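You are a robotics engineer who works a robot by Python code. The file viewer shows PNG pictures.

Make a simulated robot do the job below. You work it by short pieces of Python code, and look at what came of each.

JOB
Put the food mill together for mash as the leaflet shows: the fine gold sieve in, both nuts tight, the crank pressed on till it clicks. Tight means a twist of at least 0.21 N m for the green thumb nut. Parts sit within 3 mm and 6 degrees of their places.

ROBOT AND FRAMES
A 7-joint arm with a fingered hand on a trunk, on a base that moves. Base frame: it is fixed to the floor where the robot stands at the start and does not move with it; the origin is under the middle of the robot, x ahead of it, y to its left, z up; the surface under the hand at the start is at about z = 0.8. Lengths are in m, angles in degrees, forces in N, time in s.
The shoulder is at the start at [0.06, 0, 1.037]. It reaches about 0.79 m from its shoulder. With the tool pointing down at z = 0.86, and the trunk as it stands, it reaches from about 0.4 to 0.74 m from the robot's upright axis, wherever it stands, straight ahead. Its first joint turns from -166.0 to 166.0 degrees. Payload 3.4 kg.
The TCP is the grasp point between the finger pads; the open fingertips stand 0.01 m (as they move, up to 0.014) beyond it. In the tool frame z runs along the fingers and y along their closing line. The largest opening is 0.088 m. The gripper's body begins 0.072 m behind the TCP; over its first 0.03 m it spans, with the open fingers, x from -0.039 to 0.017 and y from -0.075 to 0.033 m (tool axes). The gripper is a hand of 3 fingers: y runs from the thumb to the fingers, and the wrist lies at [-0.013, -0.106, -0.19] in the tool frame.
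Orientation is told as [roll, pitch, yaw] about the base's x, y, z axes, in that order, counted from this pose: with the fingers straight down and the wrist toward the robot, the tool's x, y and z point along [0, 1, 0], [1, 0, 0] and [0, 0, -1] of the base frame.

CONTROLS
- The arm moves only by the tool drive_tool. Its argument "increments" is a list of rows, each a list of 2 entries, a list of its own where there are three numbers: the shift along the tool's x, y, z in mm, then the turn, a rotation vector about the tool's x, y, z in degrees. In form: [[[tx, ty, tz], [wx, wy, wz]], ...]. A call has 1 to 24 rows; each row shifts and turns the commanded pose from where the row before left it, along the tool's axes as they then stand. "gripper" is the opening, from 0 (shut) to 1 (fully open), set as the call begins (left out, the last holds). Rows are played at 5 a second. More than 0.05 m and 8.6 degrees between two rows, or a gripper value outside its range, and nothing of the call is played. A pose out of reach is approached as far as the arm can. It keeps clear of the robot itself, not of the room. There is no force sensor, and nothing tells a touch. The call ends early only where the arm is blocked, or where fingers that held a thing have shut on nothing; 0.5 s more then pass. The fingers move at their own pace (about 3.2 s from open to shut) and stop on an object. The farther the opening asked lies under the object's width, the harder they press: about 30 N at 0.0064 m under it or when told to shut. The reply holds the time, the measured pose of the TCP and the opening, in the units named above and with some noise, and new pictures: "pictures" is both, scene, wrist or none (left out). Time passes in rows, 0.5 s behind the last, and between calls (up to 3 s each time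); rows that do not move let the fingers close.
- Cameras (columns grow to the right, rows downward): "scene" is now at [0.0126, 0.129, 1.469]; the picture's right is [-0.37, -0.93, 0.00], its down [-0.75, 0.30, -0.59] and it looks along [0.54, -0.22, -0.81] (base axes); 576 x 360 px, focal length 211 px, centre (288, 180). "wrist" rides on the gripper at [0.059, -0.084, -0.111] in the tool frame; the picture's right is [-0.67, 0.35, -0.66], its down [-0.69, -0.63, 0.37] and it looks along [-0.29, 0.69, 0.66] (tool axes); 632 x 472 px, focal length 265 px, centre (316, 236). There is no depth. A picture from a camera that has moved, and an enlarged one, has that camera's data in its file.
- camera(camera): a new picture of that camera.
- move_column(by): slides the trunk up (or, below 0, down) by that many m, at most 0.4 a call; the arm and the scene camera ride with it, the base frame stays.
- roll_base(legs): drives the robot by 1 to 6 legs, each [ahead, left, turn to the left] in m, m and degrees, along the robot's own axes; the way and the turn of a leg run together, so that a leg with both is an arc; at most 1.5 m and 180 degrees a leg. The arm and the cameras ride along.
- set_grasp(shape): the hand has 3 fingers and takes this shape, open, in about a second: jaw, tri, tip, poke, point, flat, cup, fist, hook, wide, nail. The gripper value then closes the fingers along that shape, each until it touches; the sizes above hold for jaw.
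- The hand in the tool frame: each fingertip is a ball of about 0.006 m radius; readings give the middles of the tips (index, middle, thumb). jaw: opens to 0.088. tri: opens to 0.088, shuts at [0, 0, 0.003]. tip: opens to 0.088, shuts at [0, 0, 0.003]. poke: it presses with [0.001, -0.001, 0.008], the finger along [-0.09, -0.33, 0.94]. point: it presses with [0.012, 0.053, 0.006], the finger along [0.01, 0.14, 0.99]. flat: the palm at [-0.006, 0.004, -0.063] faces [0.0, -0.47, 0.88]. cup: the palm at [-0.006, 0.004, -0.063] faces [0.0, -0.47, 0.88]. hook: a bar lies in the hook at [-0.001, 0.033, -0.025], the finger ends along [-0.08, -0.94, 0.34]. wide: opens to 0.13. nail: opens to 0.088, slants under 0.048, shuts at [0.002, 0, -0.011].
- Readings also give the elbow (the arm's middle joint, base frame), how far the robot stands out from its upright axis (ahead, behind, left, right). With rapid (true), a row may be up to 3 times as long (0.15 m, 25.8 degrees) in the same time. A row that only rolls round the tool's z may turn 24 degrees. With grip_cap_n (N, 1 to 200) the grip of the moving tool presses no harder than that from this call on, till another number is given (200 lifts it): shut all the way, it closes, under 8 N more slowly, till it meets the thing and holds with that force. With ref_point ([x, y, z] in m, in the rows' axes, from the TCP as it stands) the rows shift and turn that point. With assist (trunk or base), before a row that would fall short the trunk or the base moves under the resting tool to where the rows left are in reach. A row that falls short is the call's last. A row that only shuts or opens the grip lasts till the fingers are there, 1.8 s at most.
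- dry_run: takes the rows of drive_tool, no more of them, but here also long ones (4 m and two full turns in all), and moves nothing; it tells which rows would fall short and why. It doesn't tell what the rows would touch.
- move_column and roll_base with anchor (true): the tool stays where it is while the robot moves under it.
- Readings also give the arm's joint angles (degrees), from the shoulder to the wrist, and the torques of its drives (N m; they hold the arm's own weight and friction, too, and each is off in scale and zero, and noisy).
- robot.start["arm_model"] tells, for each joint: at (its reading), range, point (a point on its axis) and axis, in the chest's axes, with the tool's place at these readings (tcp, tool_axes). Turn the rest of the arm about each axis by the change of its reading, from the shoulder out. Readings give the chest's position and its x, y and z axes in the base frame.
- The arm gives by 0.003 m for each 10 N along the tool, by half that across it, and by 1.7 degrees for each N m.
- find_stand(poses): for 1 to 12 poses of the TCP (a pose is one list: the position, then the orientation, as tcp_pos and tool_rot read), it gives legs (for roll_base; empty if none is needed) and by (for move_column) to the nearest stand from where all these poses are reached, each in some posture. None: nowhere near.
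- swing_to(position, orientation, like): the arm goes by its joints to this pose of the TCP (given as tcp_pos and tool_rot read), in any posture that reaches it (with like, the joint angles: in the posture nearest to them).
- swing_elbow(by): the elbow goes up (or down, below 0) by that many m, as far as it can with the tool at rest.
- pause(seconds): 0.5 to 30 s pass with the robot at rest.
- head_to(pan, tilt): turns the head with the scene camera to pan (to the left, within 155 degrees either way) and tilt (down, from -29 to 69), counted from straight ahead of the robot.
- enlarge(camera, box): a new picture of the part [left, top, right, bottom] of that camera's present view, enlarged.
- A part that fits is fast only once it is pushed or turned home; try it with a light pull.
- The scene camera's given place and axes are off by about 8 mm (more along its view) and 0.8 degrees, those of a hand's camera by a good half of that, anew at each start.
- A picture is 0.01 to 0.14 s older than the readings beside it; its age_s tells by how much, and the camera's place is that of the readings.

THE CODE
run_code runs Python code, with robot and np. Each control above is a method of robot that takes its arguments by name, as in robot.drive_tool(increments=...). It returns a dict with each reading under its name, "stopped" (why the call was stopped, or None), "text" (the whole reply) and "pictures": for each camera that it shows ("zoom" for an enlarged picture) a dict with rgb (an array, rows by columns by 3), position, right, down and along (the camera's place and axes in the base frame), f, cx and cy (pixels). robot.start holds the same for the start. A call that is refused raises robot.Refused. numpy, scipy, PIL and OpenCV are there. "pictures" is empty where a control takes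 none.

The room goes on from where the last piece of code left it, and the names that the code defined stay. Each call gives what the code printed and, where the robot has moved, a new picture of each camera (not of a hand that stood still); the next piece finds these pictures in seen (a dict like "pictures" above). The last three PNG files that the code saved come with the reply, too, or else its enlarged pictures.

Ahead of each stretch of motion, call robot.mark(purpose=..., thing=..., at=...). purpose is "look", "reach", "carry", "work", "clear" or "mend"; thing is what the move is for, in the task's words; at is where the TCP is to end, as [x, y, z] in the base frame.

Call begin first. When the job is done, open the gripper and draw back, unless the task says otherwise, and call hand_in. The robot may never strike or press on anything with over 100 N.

Request:
begin()

```text
The code runs in /workdir/runs/start0.
time: 0.0
tcp_pos: [0.4614, -0.0531, 1.1111]
tool_rot: [0.0, 0.0, 0.1]
finger_gap: 0.0875
shape: jaw
fingertips: [[0.0045, 0.0496, 0.0021], [-0.0094, 0.0502, 0.0027], [0.0004, -0.0506, 0.0012]]
joint angles: [6.7, -9.4, -5.1, 105.3, 8.5, 48.0, -15.6]
joint torques: [0.24, -4.72, -0.01, -5.43, 0.15, -0.41, 0.0]
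elbow: [0.0477, -0.0026, 1.2994]
trunk travel left (down, up): [-0.51, 0.08]
robot x, y, heading: [-0.0003, -0.0013, 0.2]
stands out: [0.526, 0.245, 0.239, 0.236]
chest position: [-0.0013, 0.0005, 1.0371]
chest axes: [[1.0, 0.0, 0.0005], [0.0, 1.0, -0.0005], [-0.0005, 0.0005, 1.0]]
head pan, tilt: [-22.0, 54.2]
at 0 s; pictures: scene, wrist
```

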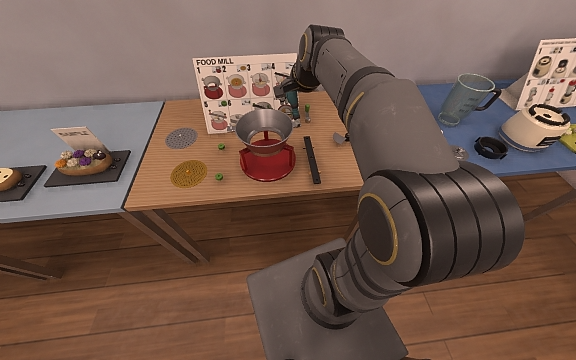

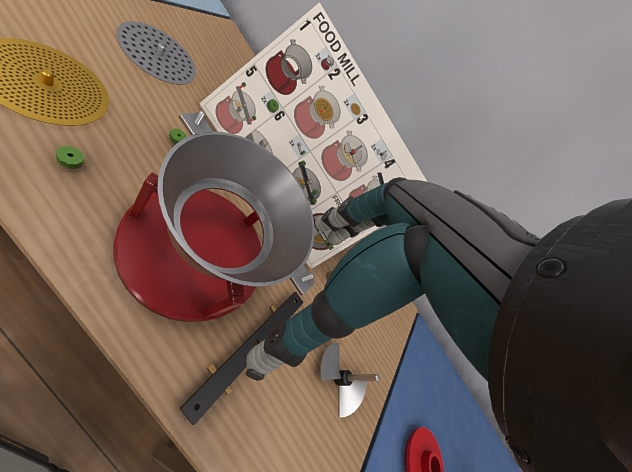

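```python
from PIL import Image
import json
print(robot.start.keys())
print(robot.start['arm_model'])
def save(p,name):
    Image.fromarray(np.asarray(p['rgb']).astype(np.uint8)).save(name)
r=robot.enlarge(camera='scene',box=[185,45,315,140]); z1=r['pictures']['zoom']; save(z1,'a.png'); print(r['text'])
print({k:v for k,v in z1.items() if k!='rgb'}, z1['rgb'].shape)
r=robot.enlarge(camera='scene',box=[160,90,360,215]); z2=r['pictures']['zoom']; save(z2,'b.png')
r=robot.enlarge(camera='wrist',box=[190,0,440,270]); z3=r['pictures']['zoom']; save(z3,'c.png')
```

```text
dict_keys(['stopped', 'text', 'time', 'tcp_pos', 'tool_rot', 'finger_gap', 'shape', 'fingertips', 'joint angles', 'joint torques', 'elbow', 'trunk travel left (down, up)', 'robot x, y, heading', 'stands out', 'chest position', 'chest axes', 'head pan, tilt', 'pictures', 'arm_model'])
{'at': [6.71, -9.43, -5.05, 105.3, 8.54, 48.04, -15.61], 'range': [[-164.0, 164.0], [-84.0, 118.0], [-147.0, 147.0], [2.0, 147.0], [-164.0, 164.0], [-115.0, 115.0], [-172.0, 172.0]], 'point': [[0.0605, -0.0004, -0.1532], [0.0605, -0.0005, 0.0003], [0.0479, 0.001, 0.0774], [0.0514, -0.0025, 0.2628], [0.1516, -0.0236, 0.2865], [0.3574, -0.0659, 0.2647], [0.3995, -0.0659, 0.2087]], 'axis': [[-0.0005, 0.0005, -1.0], [0.1169, 0.9931, 0.0004], [-0.1622, 0.0187, 0.9866], [0.2027, 0.9791, 0.0148], [0.9743, -0.2002, -0.1036], [0.2151, 0.963, 0.1623], [0.6014, 0.0003, -0.7989]], 'slides': [False, False, False, False, False, False, False], 'tcp': [0.4632, -0.0532, 0.0748], 'tool_axes': [[0.0001, 1.0, 0.0005], [1.0, -0.0001, -0.0005], [-0.0005, 0.0005, -1.0]]}
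3.79 times; it has an f, cx and cy of its own
{'position': array([0.0126, 0.129 , 1.469 ]), 'right': array([-3.744e-01, -9.273e-01,  2.000e-04]), 'down': array([-0.7514,  0.3033, -0.586 ]), 'along': array([ 0.5433, -0.2196, -0.8103]), 'f': 799.3, 'cx': 432.0, 'cy': 511.6, 'age_s': 0.021} (360, 576, 3)
at 0 s; pictures: a.png, b.png, c.png
```

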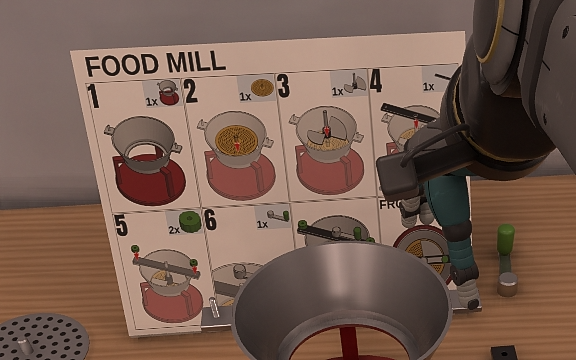

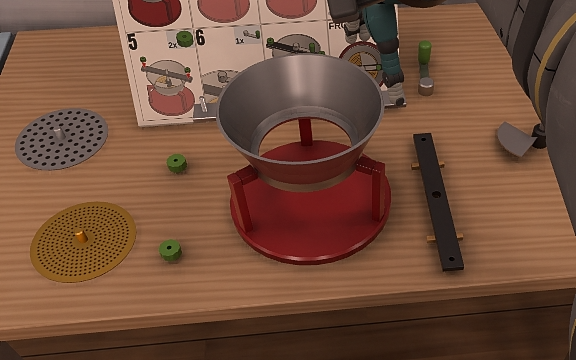

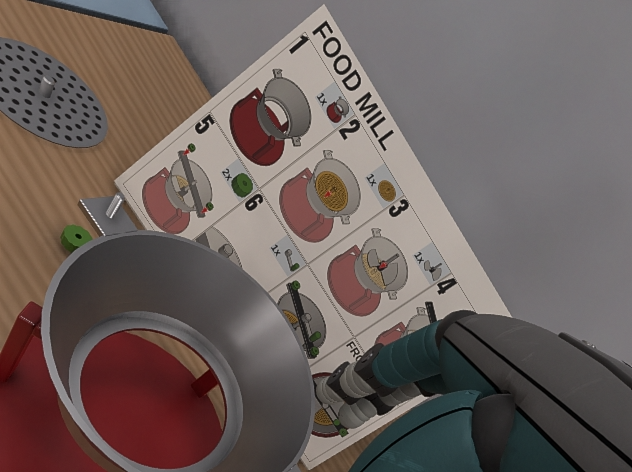

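```python
Z={}
def zoom(cam,box,name=None,scale=1):
    r=robot.enlarge(camera=cam,box=box); p=r['pictures']['zoom']
    if name:
        im=Image.fromarray(np.asarray(p['rgb']).astype(np.uint8))
        if scale!=1: im=im.resize((int(im.width*scale),int(im.height*scale)),Image.LANCZOS)
        im.save(name+'.png'); Z[name]=p
    return p
zoom('scene',[195,62,255,100],'a',1.6)
zoom('scene',[245,62,305,100],'b',1.6)
zoom('scene',[198,97,258,135],'c',1.6)
```

```text
at 0 s; pictures: a.png, b.png, c.png
```

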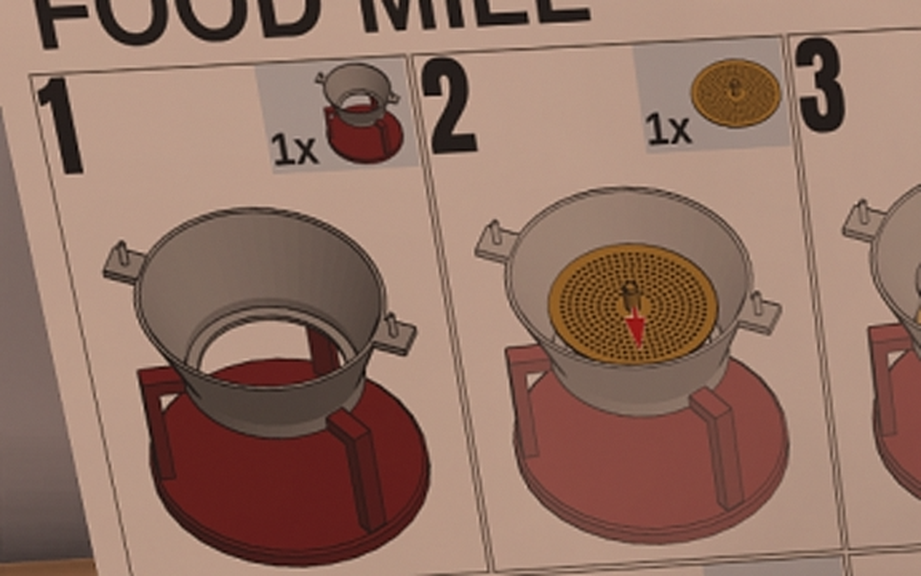

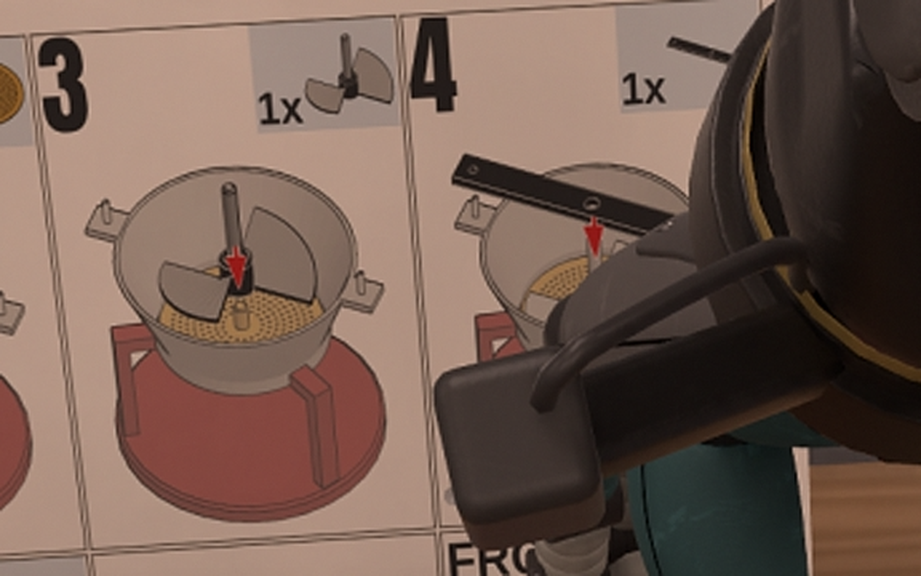

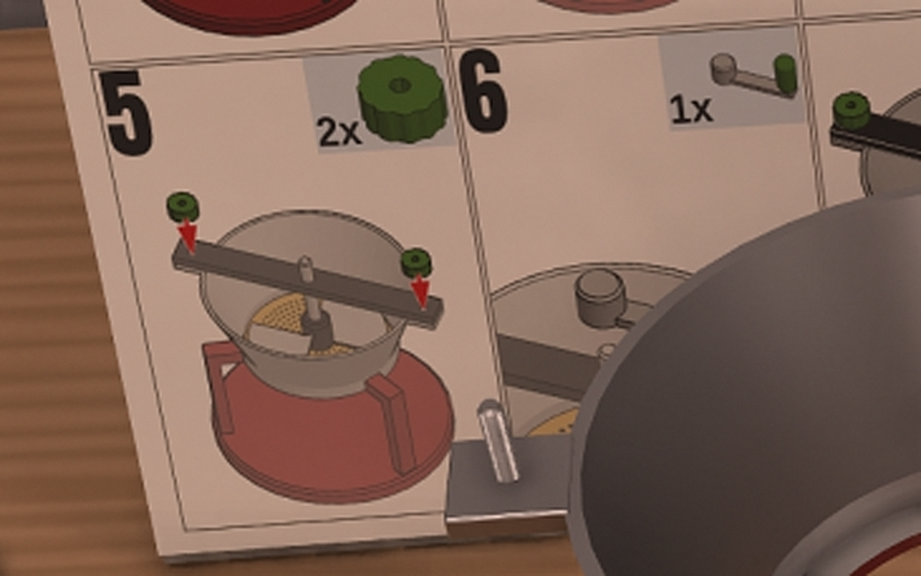

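```python
zoom('scene',[245,92,320,135],'a',1.6)
zoom('wrist',[300,330,410,425],'b',1.4)
zoom('wrist',[280,130,400,250],'c',1.4)
```

```text
at 0 s; pictures: a.png, b.png, c.png
```

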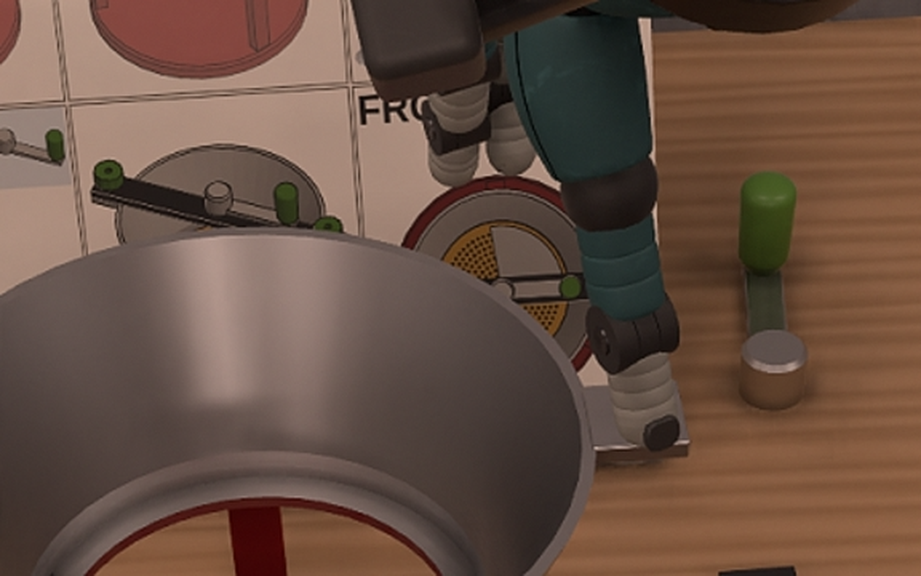

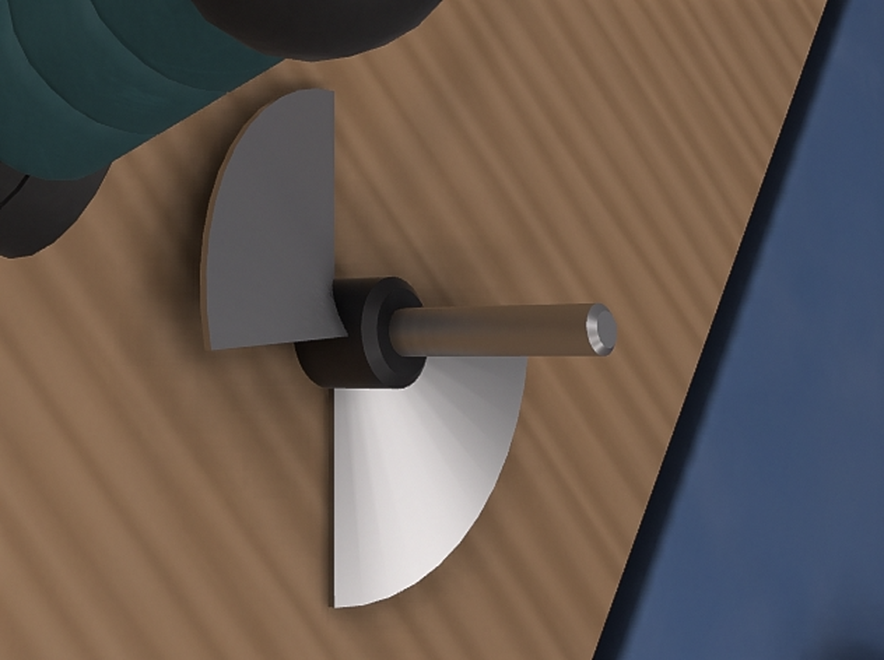

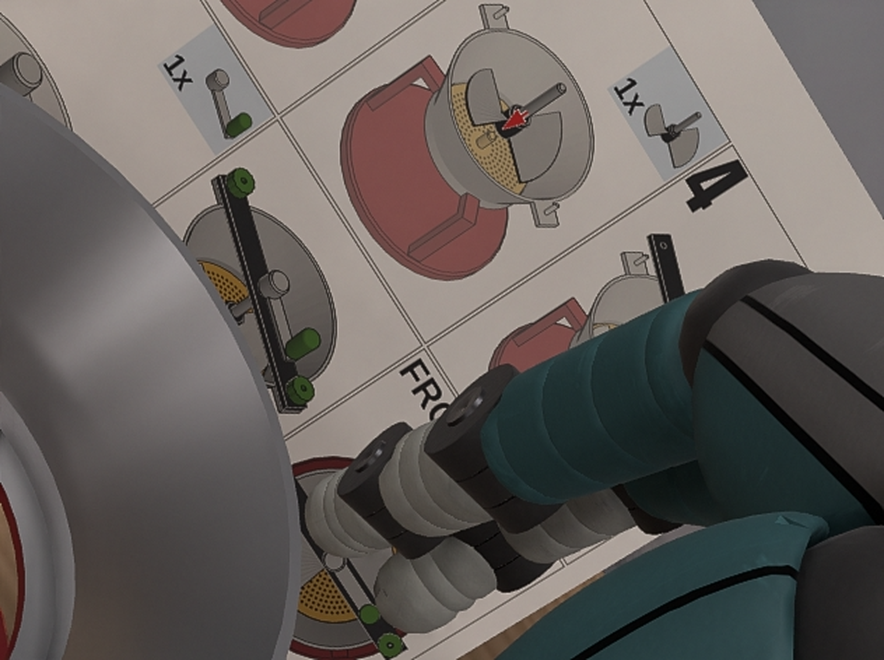

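```python
zoom('scene',[165,155,229,195],'s_sieve',1.6)
zoom('wrist',[0,30,130,130],'w_sieve',1.4)
zoom('wrist',[40,100,220,200],'w_nuts',1.4)
for k in ['s_sieve','w_sieve','w_nuts']: print({a:b for a,b in Z[k].items() if a!='rgb'})
```

```text
{'position': array([0.0126, 0.129 , 1.469 ]), 'right': array([-3.744e-01, -9.273e-01,  2.000e-04]), 'down': array([-0.7514,  0.3033, -0.586 ]), 'along': array([ 0.5433, -0.2196, -0.8103]), 'f': 1898.2, 'cx': 1107.0, 'cy': 225.0, 'age_s': 0.021}
{'position': array([0.3787, 0.0064, 1.2225]), 'right': array([ 0.3484, -0.6691,  0.6565]), 'down': array([-0.6295, -0.6858, -0.365 ]), 'along': array([ 0.6945, -0.2861, -0.6602]), 'f': 1250.3, 'cx': 1491.5, 'cy': 972.3, 'age_s': 0.047}
{'position': array([0.3787, 0.0064, 1.2225]), 'right': array([ 0.3484, -0.6691,  0.6565]), 'down': array([-0.6295, -0.6858, -0.365 ]), 'along': array([ 0.6945, -0.2861, -0.6602]), 'f': 930.1, 'cx': 969.1, 'cy': 538.0, 'age_s': 0.047}
at 0 s; pictures: s_sieve.png, w_sieve.png, w_nuts.png
```

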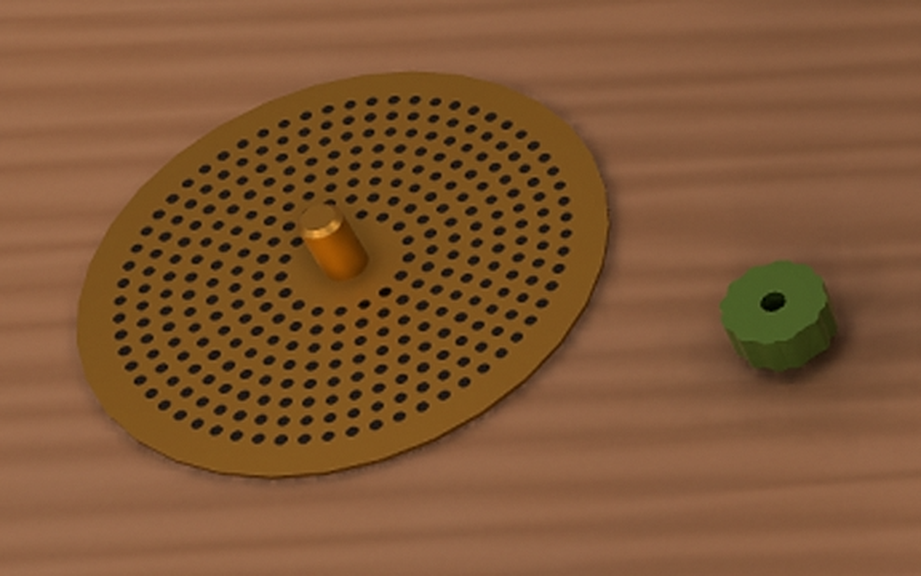

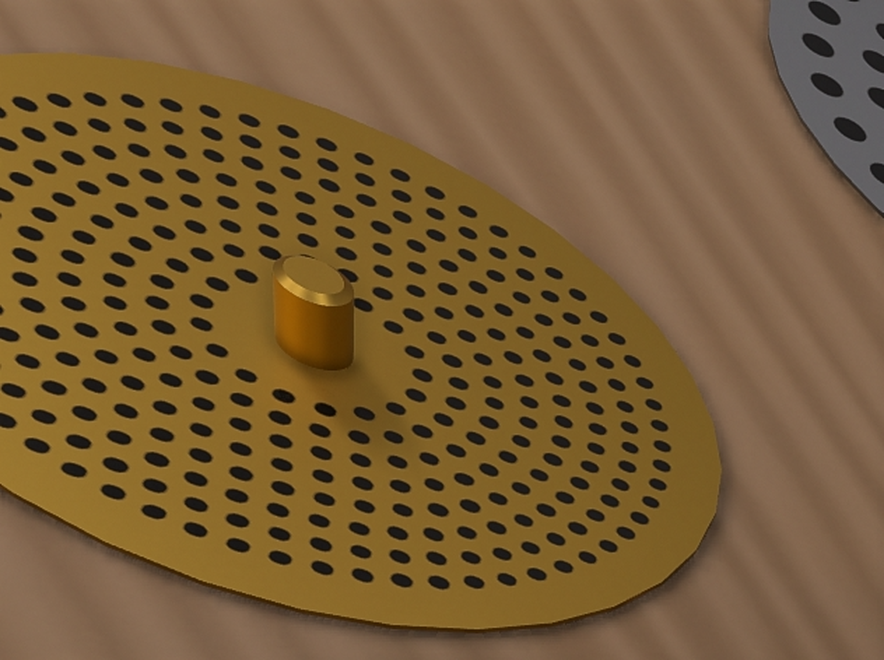

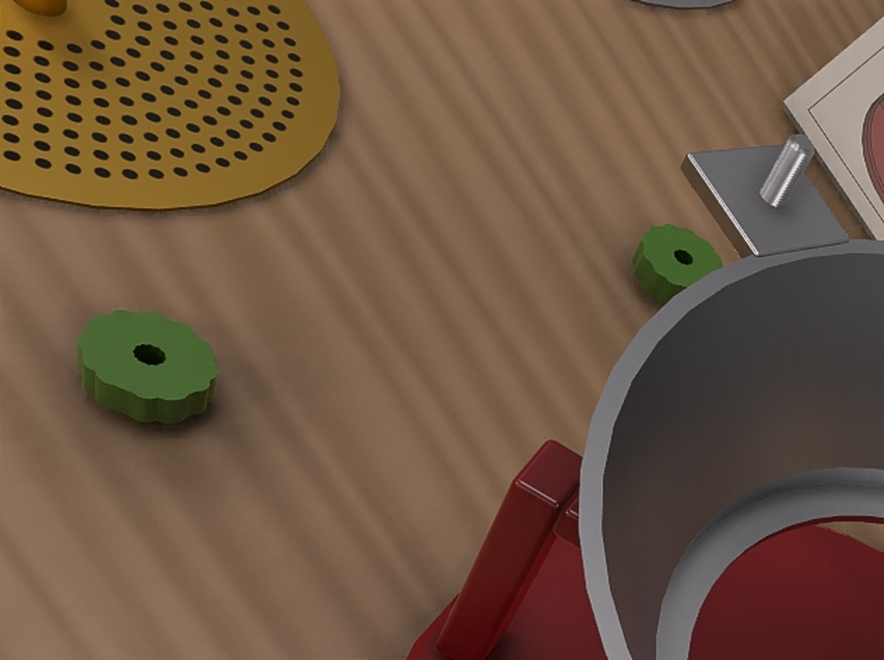

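```python
zoom('scene',[220,100,310,160],'s_bowl',1.6)
zoom('wrist',[120,100,340,300],'w_bowl',1.4)
zoom('wrist',[160,280,340,430],'w_bar',1.4)
```

```text
at 0 s; pictures: s_bowl.png, w_bowl.png, w_bar.png
```

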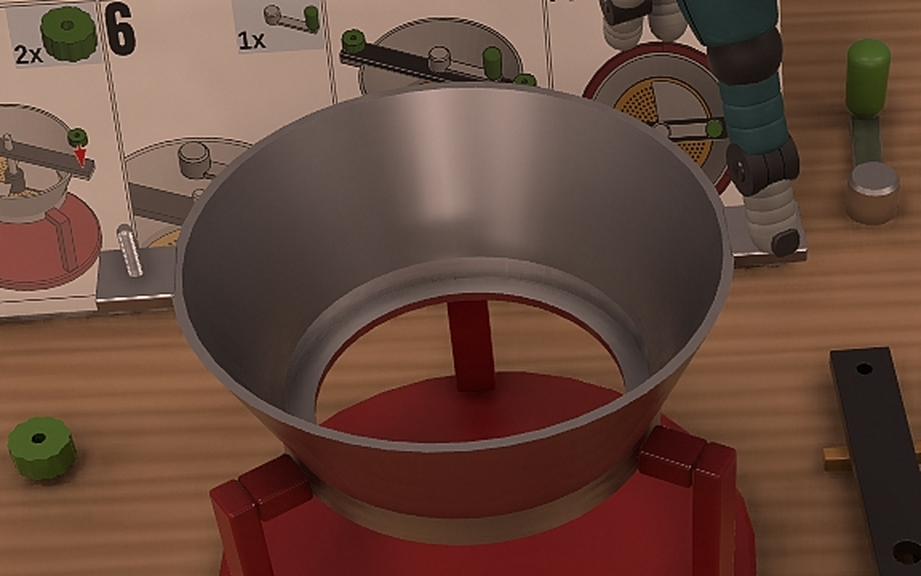

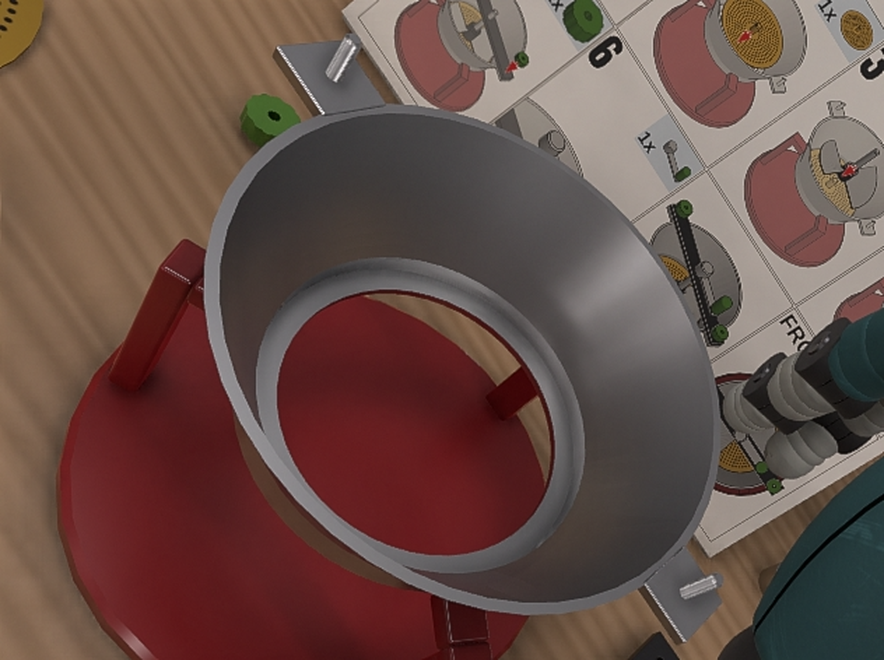

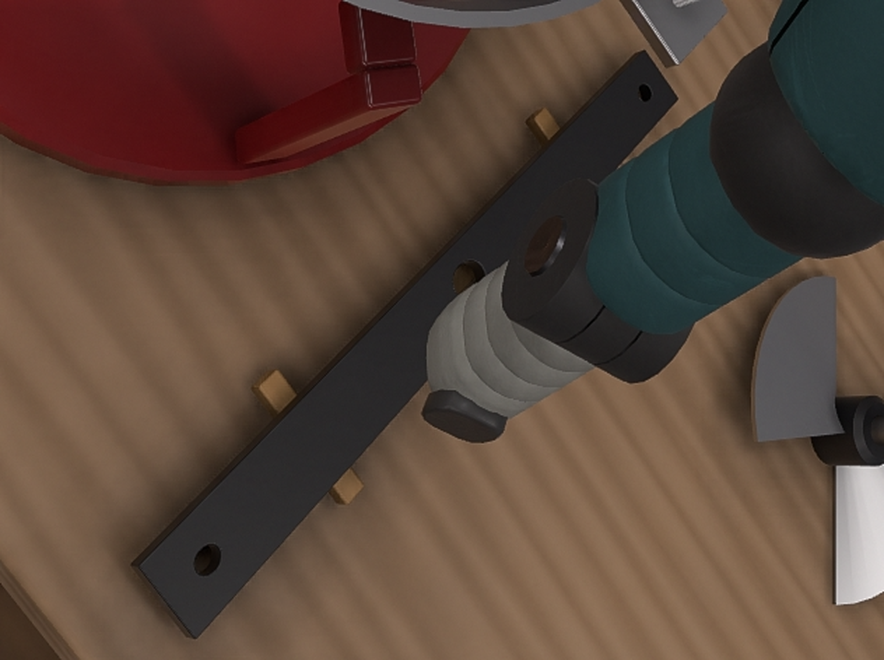

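```python
zoom('scene',[270,130,366,190],'s_bar',1.6)
zoom('scene',[280,95,344,135],'s_crank',1.6)
zoom('scene',[160,120,240,170],'s_nut',1.6)
```

```text
at 0 s; pictures: s_bar.png, s_crank.png, s_nut.png
```

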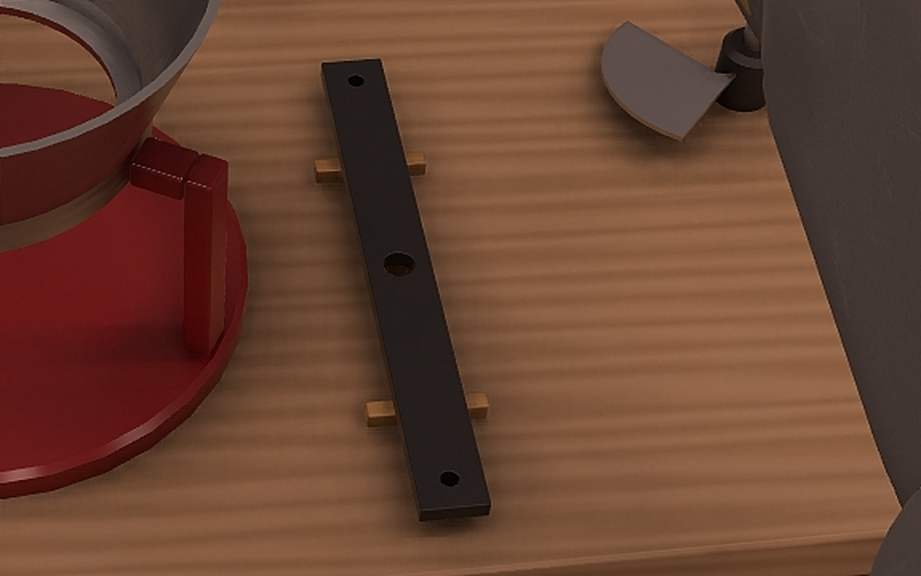

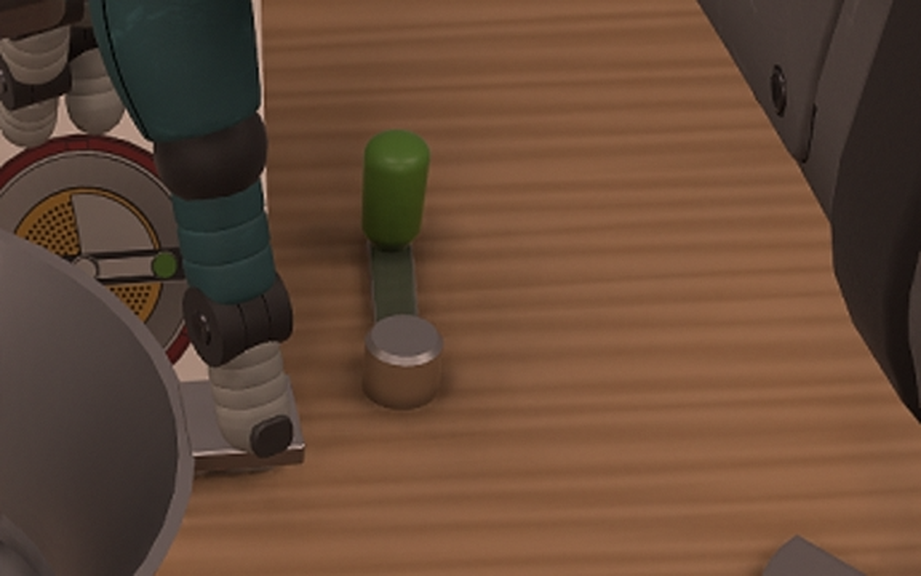

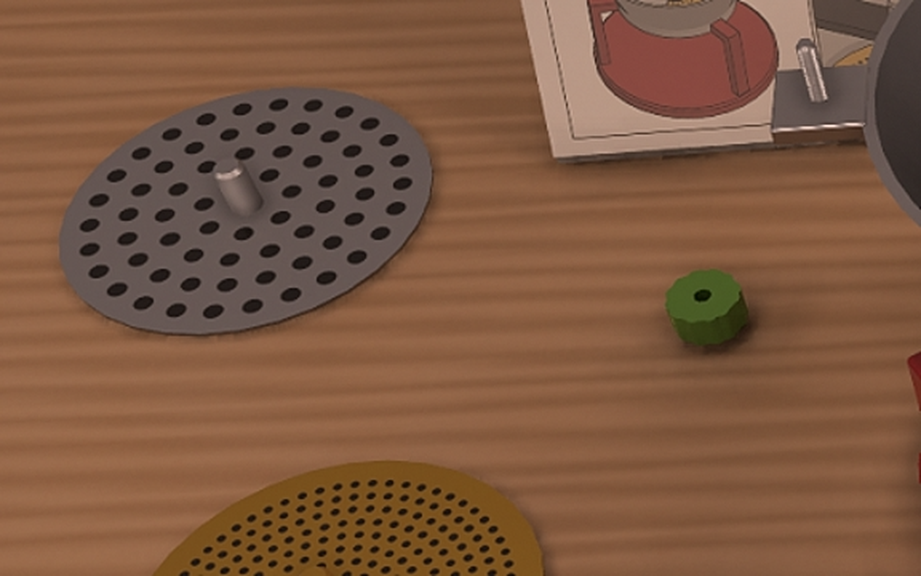

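```python
from scipy.spatial.transform import Rotation as Rot
np.set_printoptions(precision=4,suppress=True)
for k in Z: Z[k]['sc']=1.6 if Z[k]['rgb'].shape[1]==576 else 1.4
def zoom(cam,box,name=None,scale=None):
    r=robot.enlarge(camera=cam,box=[int(round(b)) for b in box]); p=r['pictures']['zoom']
    if scale is None: scale=1.6 if cam=='scene' else 1.4
    p['sc']=scale; p['cam']=cam
    if name:
        im=Image.fromarray(np.asarray(p['rgb']).astype(np.uint8))
        if scale!=1: im=im.resize((int(im.width*scale),int(im.height*scale)),Image.LANCZOS)
        im.save(name+'.png'); Z[name]=p
    return p
def ray(p,u,v):
    if isinstance(p,str): p=Z[p]
    s=p.get('sc',1); u=(u+.5)/s; v=(v+.5)/s
    d=np.array(p['along'])+np.array(p['right'])*(u-p['cx'])/p['f']+np.array(p['down'])*(v-p['cy'])/p['f']
    return np.array(p['position'],float),d/np.linalg.norm(d)
def tri(*rays):
    A=np.zeros((3,3));b=np.zeros(3)
    for o,d in rays:
        M=np.eye(3)-np.outer(d,d);A+=M;b+=M@o
    x=np.linalg.solve(A,b)
    return x,[round(float(np.linalg.norm(np.cross(x-o,d))),4) for o,d in rays]
def onz(r,z):
    o,d=r; return o+d*(z-o[2])/d[2]
pairs={'sievepin':(('s_sieve',320,216),('w_sieve',313,274)),
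'nutA':(('s_sieve',772,301),('w_nuts',149,354)),
'nutB':(('s_nut',702,295),('w_nuts',683,257)),
'studLtop':(('s_bowl',125,229),('w_nuts',799,141)),
'studLbase':(('s_bowl',134,272),('w_nuts',772,198)),
'tabLcorner':(('s_bowl',97,302),('w_nuts',688,154)),
'barnear':(('s_bar',449,478),('w_bar',207,559)),
'barfar':(('s_bar',356,80),('w_bar',644,93)),
'barc1':(('s_bar',420,510),('w_bar',138,565)),
'barc2':(('s_bar',490,503),('w_bar',196,637)),
'barc3':(('s_bar',322,63),('w_bar',644,51)),
'barc4':(('s_bar',381,59),('w_bar',678,99)),
}
for k,(a,b) in pairs.items(): print(k,*tri(ray(*a),ray(*b)))
```

```text
sievepin [0.6442 0.3038 0.8199] [0.0025, 0.0025]
nutA [0.5758 0.1965 0.8123] [0.0034, 0.0034]
nutB [0.7249 0.1534 0.8234] [0.0028, 0.0028]
studLtop [0.6149 0.0969 1.0046] [0.0013, 0.0013]
studLbase [0.6196 0.0978 0.9819] [0.0014, 0.0014]
tabLcorner [0.6109 0.1138 0.9808] [0.0019, 0.0019]
barnear [ 0.4258 -0.1554  0.7892] [0.006, 0.006]
barfar [ 0.6665 -0.2265  0.7759] [0.0065, 0.0065]
barc1 [ 0.4156 -0.1371  0.7899] [0.0059, 0.0059]
barc2 [ 0.4087 -0.166   0.7879] [0.0059, 0.0059]
barc3 [ 0.6832 -0.2156  0.7768] [0.0064, 0.0064]
barc4 [ 0.6825 -0.2488  0.7679] [0.0063, 0.0063]
at 0 s; pictures: none, as the robot has not moved
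```

```python
r=robot.camera(camera='wrist'); print(r['text'], r.keys()); print({a:b for a,b in r['pictures']['wrist'].items() if a!='rgb'})
print(robot.start['text'])
for nm,a,z in [('crankhub',('s_crank',403,337),0.825),('crankknob',('s_crank',397,150),0.85),('bladehub',('s_bar',742,95),0.8),('edge',('s_bar',550,565),0.8),('edge',('s_bar',880,538),0.8)]:
    print(nm,onz(ray(*a),z))
S0=robot.start['pictures']['scene']
for uv in [(124,208),(360,190),(165,101),(247,273),(345,238)]: print(uv,onz(ray(S0,*uv),0.8), onz(ray(S0,*uv),0.2))
zoom('wrist',[300,330,410,425],'w_blade')
zoom('wrist',[110,15,200,85],'w_grey')
zoom('wrist',[265,245,345,305],'w_studR')
```

```text
taken dict_keys(['stopped', 'text', 'taken', 'pictures'])
{'position': array([0.3787, 0.0064, 1.2225]), 'right': array([ 0.3484, -0.6691,  0.6565]), 'down': array([-0.6295, -0.6858, -0.365 ]), 'along': array([ 0.6945, -0.2861, -0.6602]), 'f': 264.9, 'cx': 316.0, 'cy': 236.0, 'age_s': 0.047}
time: 0.0
tcp_pos: [0.4614, -0.0531, 1.1111]
tool_rot: [0.0, 0.0, 0.1]
finger_gap: 0.0875
shape: jaw
fingertips: [[0.0045, 0.0496, 0.0021], [-0.0094, 0.0502, 0.0027], [0.0004, -0.0506, 0.0012]]
joint angles: [6.7, -9.4, -5.1, 105.3, 8.5, 48.0, -15.6]
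joint torques: [0.24, -4.72, -0.01, -5.43, 0.15, -0.41, 0.0]
elbow: [0.0477, -0.0026, 1.2994]
trunk travel left (down, up): [-0.51, 0.08]
robot x, y, heading: [-0.0003, -0.0013, 0.2]
stands out: [0.526, 0.245, 0.239, 0.236]
chest position: [-0.0013, 0.0005, 1.0371]
chest axes: [[1.0, 0.0, 0.0005], [0.0, 1.0, -0.0005], [-0.0005, 0.0005, 1.0]]
head pan, tilt: [-22.0, 54.2]
crankhub [ 0.7451 -0.2701  0.825 ]
crankknob [ 0.807  -0.2948  0.85  ]
bladehub [ 0.5684 -0.386   0.8   ]
edge [ 0.3665 -0.1753  0.8   ]
edge [ 0.3286 -0.3037  0.8   ]
(124, 208) [0.5631 0.5353 0.8   ] [1.0568 0.8997 0.2   ]
(360, 190) [ 0.3132 -0.288   0.8   ] [ 0.5828 -0.6621  0.2   ]
(165, 101) [1.1878 0.3618 0.8   ] [2.2418 0.5706 0.2   ]
(247, 273) [0.1889 0.1871 0.8   ] [0.3471 0.2392 0.2   ]
(345, 238) [ 0.1727 -0.138   0.8   ] [ 0.3163 -0.3775  0.2   ]
at 0 s; pictures: w_blade.png, w_grey.png, w_studR.png
```

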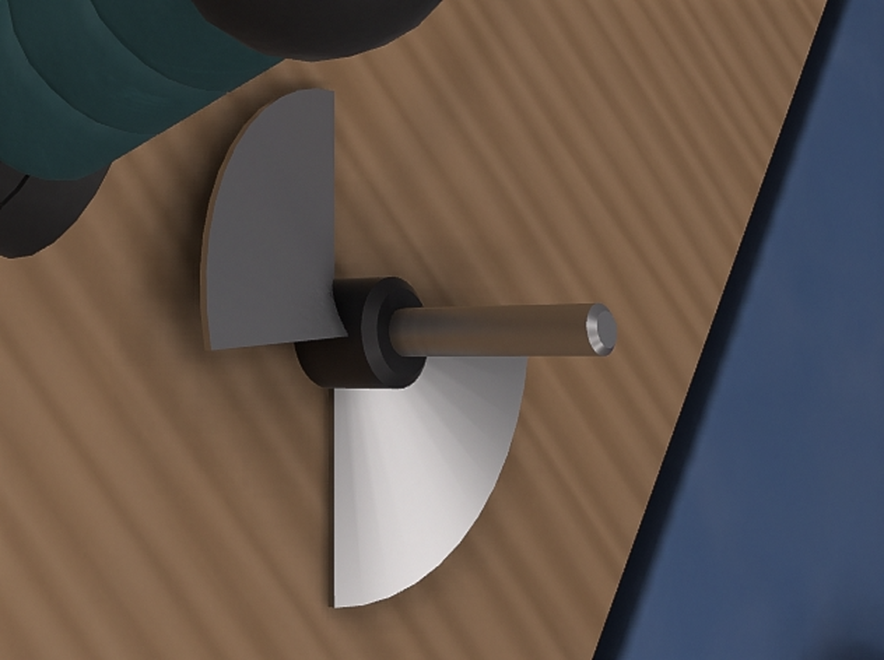

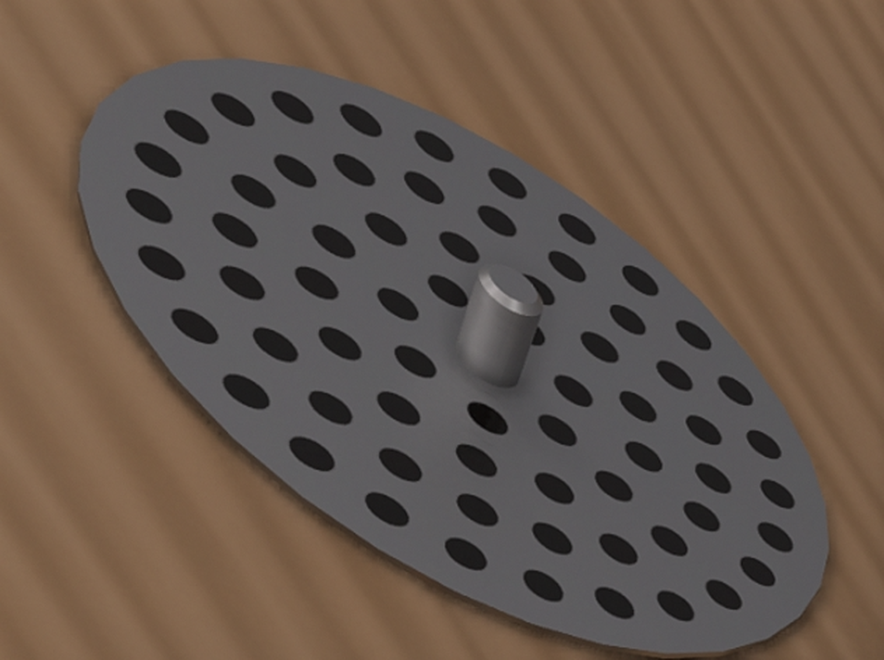

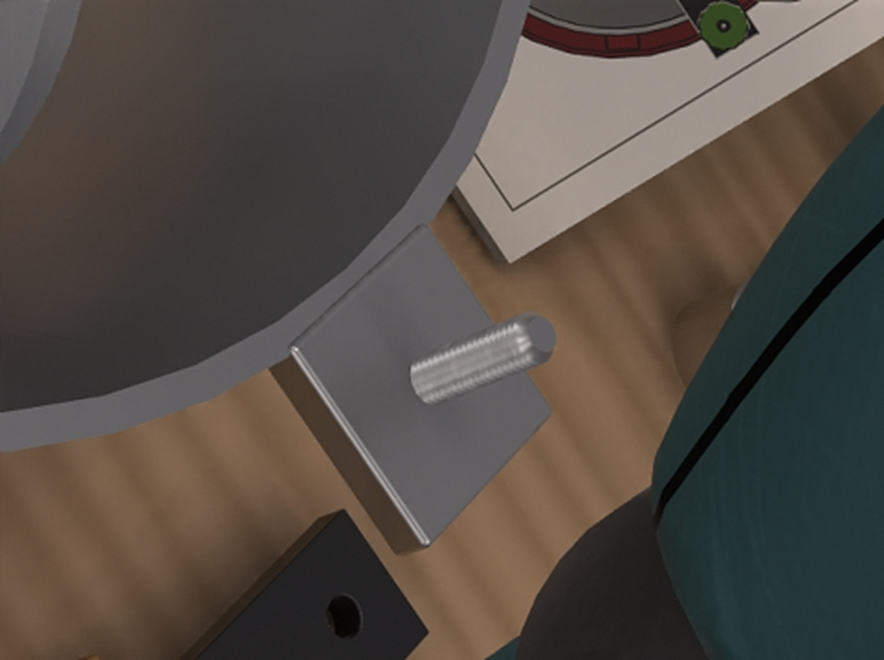

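```python
from scipy.optimize import least_squares
for k in Z: Z[k]['cam']='scene' if Z[k]['rgb'].shape[1]==576 else 'wrist'
OBS=[]
def ob(pt,pic,u,v,sig=1.5): OBS.append((pt,pic,u,v,sig))
for k,(a,b) in pairs.items():
    s=3 if k.startswith('barc') or k.startswith('tab') or k.startswith('stud') else 1.5
    ob(k,*a,s); ob(k,*b,s)
ob('greypin','s_nut',228,165,2); ob('greypin','w_grey',511,285,2)
ob('tabRcorner','s_crank',303,448,3); ob('tabRcorner','w_studR',428,543,3)
ob('bladetip1','s_bar',682,137,3); ob('bladetip1','w_blade',211,349,3)
ob('bladetip2','s_bar',627,21,3); ob('bladetip2','w_blade',334,91,3)
ob('leafBL','s_nut',555,156,3); ob('leafBL','w_nuts',785,100,3)
ob('leafBLi','s_nut',574,138,2); ob('leafBLi','w_nuts',808,109,2)
SAMEZ=[['barnear','barfar','barc1','barc2','barc3','barc4'],['nutA','nutB'],['sievepin','greypin'],['tabLcorner','tabRcorner','studLbase','studRbase'],['studLtop','studRtop']]
SAMEXY=[['studLtop','studLbase'],['studRtop','studRbase']]
ob('studRtop','w_studR',540,335,3); ob('studRbase','w_studR',428,382,4)
CAL={'scene':np.zeros(6),'wrist':np.zeros(6)}; PT={}; PN={}
FIX={}  # point -> (xyz, sigma)
def pkey(p): return (p['cam'],)+tuple(np.round(p['position'],4))+tuple(np.round(p['along'],4))
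def campose(p,cal=None,pn=None):
    R=np.array([p['right'],p['down'],p['along']],float).T
    u,_,vt=np.linalg.svd(R);R=u@vt
    c=(CAL if cal is None else cal)[p['cam']]
    n=(PN if pn is None else pn).get(pkey(p),np.zeros(6))
    c=c+n
    return np.array(p['position'])+R@c[:3], R@Rot.from_rotvec(c[3:]).as_matrix()
def proj(p,X,cp=None):
    if isinstance(p,str): p=Z[p]
    o,R=cp if cp is not None else campose(p); x=(np.asarray(X)-o)@R; s=p.get('sc',1)
    return np.stack([(x[...,0]/x[...,2]*p['f']+p['cx'])*s-.5,(x[...,1]/x[...,2]*p['f']+p['cy'])*s-.5],-1)
def ray(p,u,v):
    if isinstance(p,str): p=Z[p]
    o,R=campose(p); s=p.get('sc',1); u=(u+.5)/s; v=(v+.5)/s
    d=R@np.array([(u-p['cx'])/p['f'],(v-p['cy'])/p['f'],1]); return o,d/np.linalg.norm(d)
PSIG=[0.0002,0.0004]
def bundle(verbose=True):
    names=sorted({o[0] for o in OBS}); keys=sorted({pkey(Z[o[1]]) for o in OBS})
    for n in names:
        if n not in PT:
            rs=[ray(o[1],o[2],o[3]) for o in OBS if o[0]==n]
            PT[n]=tri(*rs)[0] if len({pkey(Z[o[1]]) for o in OBS if o[0]==n})>1 else onz(rs[0],0.9)
    x0=np.concatenate([CAL['scene'],CAL['wrist']]+[PT[n] for n in names]+[PN.get(k,np.zeros(6)) for k in keys])
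    rep={pkey(Z[o[1]]):Z[o[1]] for o in OBS}; ok=[pkey(Z[o[1]]) for o in OBS]
    def un(x):
        return {'scene':x[:6],'wrist':x[6:12]},{n:x[12+3*i:15+3*i] for i,n in enumerate(names)},{k:x[12+3*len(names)+6*i:18+3*len(names)+6*i] for i,k in enumerate(keys)}
    def res(x):
        cal,pt,pn=un(x); r=[]
        cps={k:campose(rep[k],cal,pn) for k in keys}
        for (n,pic,u,v,s),k in zip(OBS,ok): r+=list((proj(Z[pic],pt[n],cps[k])-[u,v])/s)
        r+=list(cal['scene']/[.005,.005,.008,.009,.009,.009])+list(cal['wrist']/[.003,.003,.005,.005,.005,.005])
        for k in keys: r+=list(pn[k]/np.repeat(PSIG,3))
        for g in SAMEZ:
            g=[n for n in g if n in pt]
            for n in g[1:]: r.append((pt[n][2]-pt[g[0]][2])/.0003)
        for g in SAMEXY:
            g=[n for n in g if n in pt]
            for n in g[1:]: r+=list((pt[n][:2]-pt[g[0]][:2])/.0002)
        for n,(X,s) in FIX.items():
            if n in pt: r+=list((pt[n]-X)/s)
        for n in names: r+=list((pt[n]-PT[n])/1.0)
        return np.array(r)
    s=least_squares(res,x0,x_scale=0.001,loss='soft_l1',f_scale=2,max_nfev=30)
    cal,pt,pn=un(s.x); r=res(s.x); CAL.update(cal);PT.update(pt);PN.update(pn)
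    sd=np.sqrt(np.diag(np.linalg.inv(s.jac.T@s.jac)))
    if verbose:
        print('cost',s.cost,len(r)-len(x0)); print(CAL,sd[:12])
        for i,n in enumerate(names):
            if verbose is True or n in verbose: print(n,PT[n],sd[12+3*i:15+3*i])
        for i,o in enumerate(OBS):
            if np.abs(r[2*i:2*i+2]).max()>2: print('  big',o,r[2*i:2*i+2])
bundle()
```

```text
cost 851.0084610789645 91
{'scene': array([-0.0022,  0.0012,  0.0062,  0.0009, -0.0012,  0.004 ]), 'wrist': array([ 0.0041,  0.004 , -0.0024,  0.0041,  0.0002, -0.0116])} [0.0038 0.0042 0.0081 0.0047 0.0051 0.0065 0.0035 0.0034 0.0052 0.0046
 0.0044 0.0068]
barc1 [ 0.4167 -0.1414  0.7817] [0.0055 0.006  0.0123]
barc2 [ 0.4094 -0.1701  0.7817] [0.0055 0.0065 0.0123]
barc3 [ 0.6806 -0.2145  0.7816] [0.0107 0.0076 0.0123]
barc4 [ 0.6765 -0.2455  0.7815] [0.0107 0.0083 0.0123]
barfar [ 0.663  -0.2246  0.7816] [0.0102 0.0077 0.0123]
barnear [ 0.427  -0.16    0.7817] [0.0057 0.0063 0.0123]
bladetip1 [ 0.571  -0.358   0.7772] [0.0088 0.0112 0.0136]
bladetip2 [ 0.6823 -0.3978  0.7456] [0.0124 0.0134 0.0159]
greypin [0.8602 0.3109 0.8218] [0.0143 0.0078 0.0111]
leafBL [0.8295 0.1909 0.8158] [0.0147 0.0061 0.0124]
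leafBLi [0.8293 0.1816 0.8218] [0.0142 0.0059 0.0119]
nutA [0.5731 0.1941 0.8144] [0.0082 0.0056 0.0112]
nutB [0.7316 0.1541 0.8146] [0.0114 0.0053 0.0113]
sievepin [0.6404 0.301  0.8216] [0.0095 0.0073 0.0111]
studLbase [0.6302 0.0989 0.9661] [0.0095 0.0043 0.009 ]
studLtop [0.6313 0.0989 0.9852] [0.0095 0.0043 0.0087]
studRbase [ 0.6249 -0.1571  0.9169] [0.1245 0.0793 0.154 ]
studRtop [ 0.625  -0.1571  0.9303] [0.1245 0.0793 0.1473]
tabLcorner [0.6236 0.116  0.9625] [0.0093 0.0045 0.009 ]
tabRcorner [ 0.5621 -0.1378  0.9622] [0.0082 0.0061 0.009 ]
  big ('sievepin', 's_sieve', 320, 216, 1.5) [ 2.6023 -0.6407]
  big ('nutA', 's_sieve', 772, 301, 1.5) [ 1.686  -3.7752]
  big ('nutA', 'w_nuts', 149, 354, 1.5) [-2.1166 -0.8172]
  big ('nutB', 'w_nuts', 683, 257, 1.5) [-0.2252  2.5217]
  big ('studLtop', 's_bowl', 125, 229, 3) [-1.213   3.3464]
  big ('studLtop', 'w_nuts', 799, 141, 3) [-0.1623  6.7328]
  big ('studLbase', 's_bowl', 134, 272, 3) [-0.0267  3.5152]
  big ('studLbase', 'w_nuts', 772, 198, 3) [-1.9907  5.3269]
  big ('tabLcorner', 's_bowl', 97, 302, 3) [-0.9619  3.7539]
  big ('tabLcorner', 'w_nuts', 688, 154, 3) [-0.6183  6.942 ]
  big ('barnear', 's_bar', 449, 478, 1.5) [1.8834 5.7354]
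  big ('barnear', 'w_bar', 207, 559, 1.5) [-0.0375 -2.0324]
  big ('barfar', 's_bar', 356, 80, 1.5) [-3.1367 -0.0168]
  big ('barc1', 's_bar', 420, 510, 3) [0.8869 3.1121]
  big ('barc2', 's_bar', 490, 503, 3) [1.0581 2.6646]
  big ('barc4', 's_bar', 381, 59, 3) [-0.9149 -2.5804]
  big ('barc4', 'w_bar', 678, 99, 3) [2.515  0.4017]
  big ('greypin', 's_nut', 228, 165, 2) [-2.3913  3.1139]
  big ('tabRcorner', 's_crank', 303, 448, 3) [-4.4274 -3.8959]
  big ('studRtop', 'w_studR', 540, 335, 3) [ 3.9752 -0.2668]
  big ('studRbase', 'w_studR', 428, 382, 4) [15.7962 -5.7978]
at 0 s; pictures: none, as the robot has not moved
```

```python
import scipy.optimize as so
class _S: pass
def least_squares(res,x0,**k):
    x=x0.copy()
    for it in range(12):
        r=res(x); J=np.array([(res(x+1e-6*e)-r)/1e-6 for e in np.eye(len(x))]).T
        w=np.ones(len(r)) if it<2 else 1/(1+(r/2.5)**2)**.25
        dx=np.linalg.lstsq(J*w[:,None],-r*w,rcond=None)[0]; x=x+dx
        if it>=2 and np.abs(dx).max()<3e-5: break
    s=_S(); s.x=x; s.jac=J*w[:,None]; s.cost=.5*np.sum(res(x)**2); return s
import time; t=time.time(); bundle(); print(time.time()-t)
```

```text
cost 3.1983730165219106 91
{'scene': array([-0.004 ,  0.0024,  0.0021,  0.0012, -0.007 , -0.0027]), 'wrist': array([ 0.0015,  0.0008, -0.0002, -0.001 , -0.0001, -0.0003])} [0.0033 0.0037 0.0072 0.0039 0.0044 0.0043 0.0027 0.0027 0.005  0.004
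 0.0042 0.0043]
barc1 [ 0.4154 -0.1314  0.7948] [0.0049 0.005  0.0105]
barc2 [ 0.4082 -0.1592  0.7948] [0.0048 0.0054 0.0105]
barc3 [ 0.6699 -0.202   0.7948] [0.009  0.0063 0.0105]
barc4 [ 0.6624 -0.2294  0.7948] [0.0089 0.0068 0.0105]
barfar [ 0.653  -0.212   0.7948] [0.0086 0.0064 0.0105]
barnear [ 0.4253 -0.1492  0.7948] [0.005  0.0052 0.0105]
bladetip1 [ 0.5589 -0.3346  0.7984] [0.0073 0.0091 0.0114]
bladetip2 [ 0.6572 -0.3647  0.7786] [0.0097 0.0104 0.0127]
greypin [0.8883 0.3259 0.8032] [0.0131 0.007  0.0104]
leafBL [0.8684 0.2054 0.7848] [0.0139 0.0056 0.0118]
leafBLi [0.8689 0.1957 0.7907] [0.0133 0.0053 0.0113]
nutA [0.5867 0.2056 0.7962] [0.0074 0.0049 0.0104]
nutB [0.7523 0.1639 0.7962] [0.0104 0.0046 0.0105]
sievepin [0.6579 0.3169 0.8032] [0.0087 0.0066 0.0104]
studLbase [0.6426 0.1054 0.9612] [0.0083 0.0037 0.0076]
studLtop [0.6426 0.1055 0.9817] [0.0083 0.0037 0.0072]
studRbase [ 0.5789 -0.1238  0.9612] [0.0071 0.0048 0.0076]
studRtop [ 0.5789 -0.1238  0.9818] [0.0071 0.0048 0.0072]
tabLcorner [0.6326 0.1223 0.9612] [0.0081 0.0038 0.0076]
tabRcorner [ 0.5617 -0.1333  0.9612] [0.0069 0.005  0.0076]
0.1731112003326416
at 0 s; pictures: none, as the robot has not moved
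```

```python
R0=np.array([[0,1,0],[1,0,0],[0,0,-1.]]).T
def RofE(e): return Rot.from_euler('xyz',e,degrees=True).as_matrix()@R0
def EofR(R): return Rot.from_matrix(R@R0.T).as_euler('xyz',degrees=True)
def rowbetween(p0,Ra,p1,Rb):
    return [list(map(float,Ra.T@(np.array(p1)-p0)*1000)),list(map(float,Rot.from_matrix(Ra.T@Rb).as_rotvec(degrees=True)))]
CMD={'p':np.array([0.4619,-0.0529,1.1114]),'R':RofE([0,0,0])}
def dry(wps):
    p,R=CMD['p'],CMD['R'];rows=[]
    for q,e in wps:
        R1=RofE(e); rows.append(rowbetween(p,R,q,R1)); p,R=np.array(q,float),R1
    return robot.dry_run(increments=rows)
for nm,a,z in [('crankhub',('s_crank',403,337),0.806),('crankknob',('s_crank',397,150),0.83),('bladehub',('s_bar',742,95),0.781),('edge',('s_bar',550,565),0.781),('edge',('s_bar',880,538),0.781)]:
    print(nm,onz(ray(*a),z))
print(robot.find_stand(poses=[[0.658,0.317,0.795,0,0,20],[0.752,0.164,0.79,0,0,10],[0.78,-0.265,0.795,0,0,-16],[0.59,-0.385,0.88,0,0,-16],[0.54,-0.18,0.79,0,0,74],[0.611,-0.009,1.05,0,0,-16]])['text'])
for sh in [(0.11,-0.03),(0.14,-0.04)]:
  for st in [(0.643,0.105),(0.579,-0.124)]:
    q=[st[0]-sh[0],st[1]-sh[1],0.98]
    for sg in (1,-1):
        r=dry([(q,[0,0,sg*a]) for a in range(0,200,15)]); print(sh,st,sg,r['text'][:600])
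```

```text
crankhub [ 0.7691 -0.2694  0.806 ]
crankknob [ 0.835  -0.2956  0.83  ]
bladehub [ 0.5874 -0.3882  0.781 ]
edge [ 0.3795 -0.1739  0.781 ]
edge [ 0.3413 -0.3052  0.781 ]
legs: [[0.225, -0.075, 0.0]]
by: -0.2
(0.11, -0.03) (0.643, 0.105) 1 would fall short: row 11, 12, 13, 14 (row 11: joint 6 at its end (1 is at the shoulder); short by 0.002 m and 16.0 degrees; no clear posture reaches the last pose from here; it does with the base 0.1 m ahead and 0.0 to the left; it does with the tool turned by [8.0, -29.0, 0.0] degrees about the base axes; with assist the robot looks for a place from which the rows are in reach)
fingertips at the last pose, as now bent (base frame): [[0.488, 0.118, 0.978], [0.483, 0.131, 0.977], [0.582, 0.148, 0.979]]
(0.11, -0.03) (0.643, 0.105) -1 would fall short: row 9, 10, 11, 12, 13, 14 (row 9: joint 6 at its end (1 is at the shoulder); short by 0.001 m and 8.0 degrees; no clear posture reaches the last pose from here; it does with the base 0.1 m ahead and 0.0 to the left; it does with the tool turned by [-8.0, -29.0, 0.0] degrees about the base axes; with assist the robot looks for a place from which the rows are in reach)
fingertips at the last pose, as now bent (base frame): [[0.485, 0.143, 0.978], [0.488, 0.157, 0.977], [0.582, 0.122, 0.979]]
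(0.11, -0.03) (0.579, -0.124) 1 would fall short: row 12, 13, 14 (row 12: joint 6 at its end (1 is at the shoulder); short by 0.001 m and 14.0 degrees; another posture of the arm reaches the last pose; with assist the robot looks for a place from which the rows are in reach)
fingertips at the last pose, as now bent (base frame): [[0.424, -0.111, 0.978], [0.419, -0.098, 0.977], [0.518, -0.081, 0.979]]
(0.11, -0.03) (0.579, -0.124) -1 would fall short: row 14 (row 14: joint 6, 7 at its end (1 is at the shoulder); short by 0.002 m and 12.0 degrees; the last pose is in reach with the trunk moved by 0.05 m; with assist the robot looks for a place from which the rows are in reach)
fingertips at the last pose, as now bent (base frame): [[0.421, -0.086, 0.978], [0.424, -0.072, 0.977], [0.518, -0.107, 0.979]]
(0.14, -0.04) (0.643, 0.105) 1 would fall short: row 12, 13, 14 (row 12: joint 6 at its end (1 is at the shoulder); short by 0.001 m and 13.0 degrees; no clear posture reaches the last pose from here; it does with the base 0.1 m ahead and 0.0 to the left; it does with the tool turned by [8.0, -29.0, 0.0] degrees about the base axes; with assist the robot looks for a place from which the rows are in reach)
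fingertips at the last pose, as now bent (base frame): [[0.458, 0.128, 0.978], [0.453, 0.141, 0.977], [0.552, 0.158, 0.979]]
(0.14, -0.04) (0.643, 0.105) -1 would fall short: row 10, 11, 12, 13, 14 (row 10: joint 6 at its end (1 is at the shoulder); short by 0.0 m and 15.0 degrees; no clear posture reaches the last pose from here; it does with the base 0.1 m ahead and 0.0 to the left; it does with the tool turned by [-8.0, -29.0, 0.0] degrees about the base axes; with assist the robot looks for a place from which the rows are in reach)
fingertips at the last pose, as now bent (base frame): [[0.455, 0.153, 0.978], [0.458, 0.167, 0.977], [0.552, 0.132, 0.979]]
(0.14, -0.04) (0.579, -0.124) 1 would fall short: row 14 (row 14: joint 6, 7 at its end (1 is at the shoulder); short by 0.001 m and 11.0 degrees; another posture of the arm reaches the last pose; with assist the robot looks for a place from which the rows are in reach)
fingertips at the last pose, as now bent (base frame): [[0.394, -0.101, 0.978], [0.389, -0.088, 0.977], [0.488, -0.071, 0.979]]
(0.14, -0.04) (0.579, -0.124) -1 every row is in reach
fingertips at the last pose, as now bent (base frame): [[0.391, -0.076, 0.978], [0.394, -0.062, 0.977], [0.488, -0.097, 0.979]]
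at 0 s; pictures: scene, wrist
```

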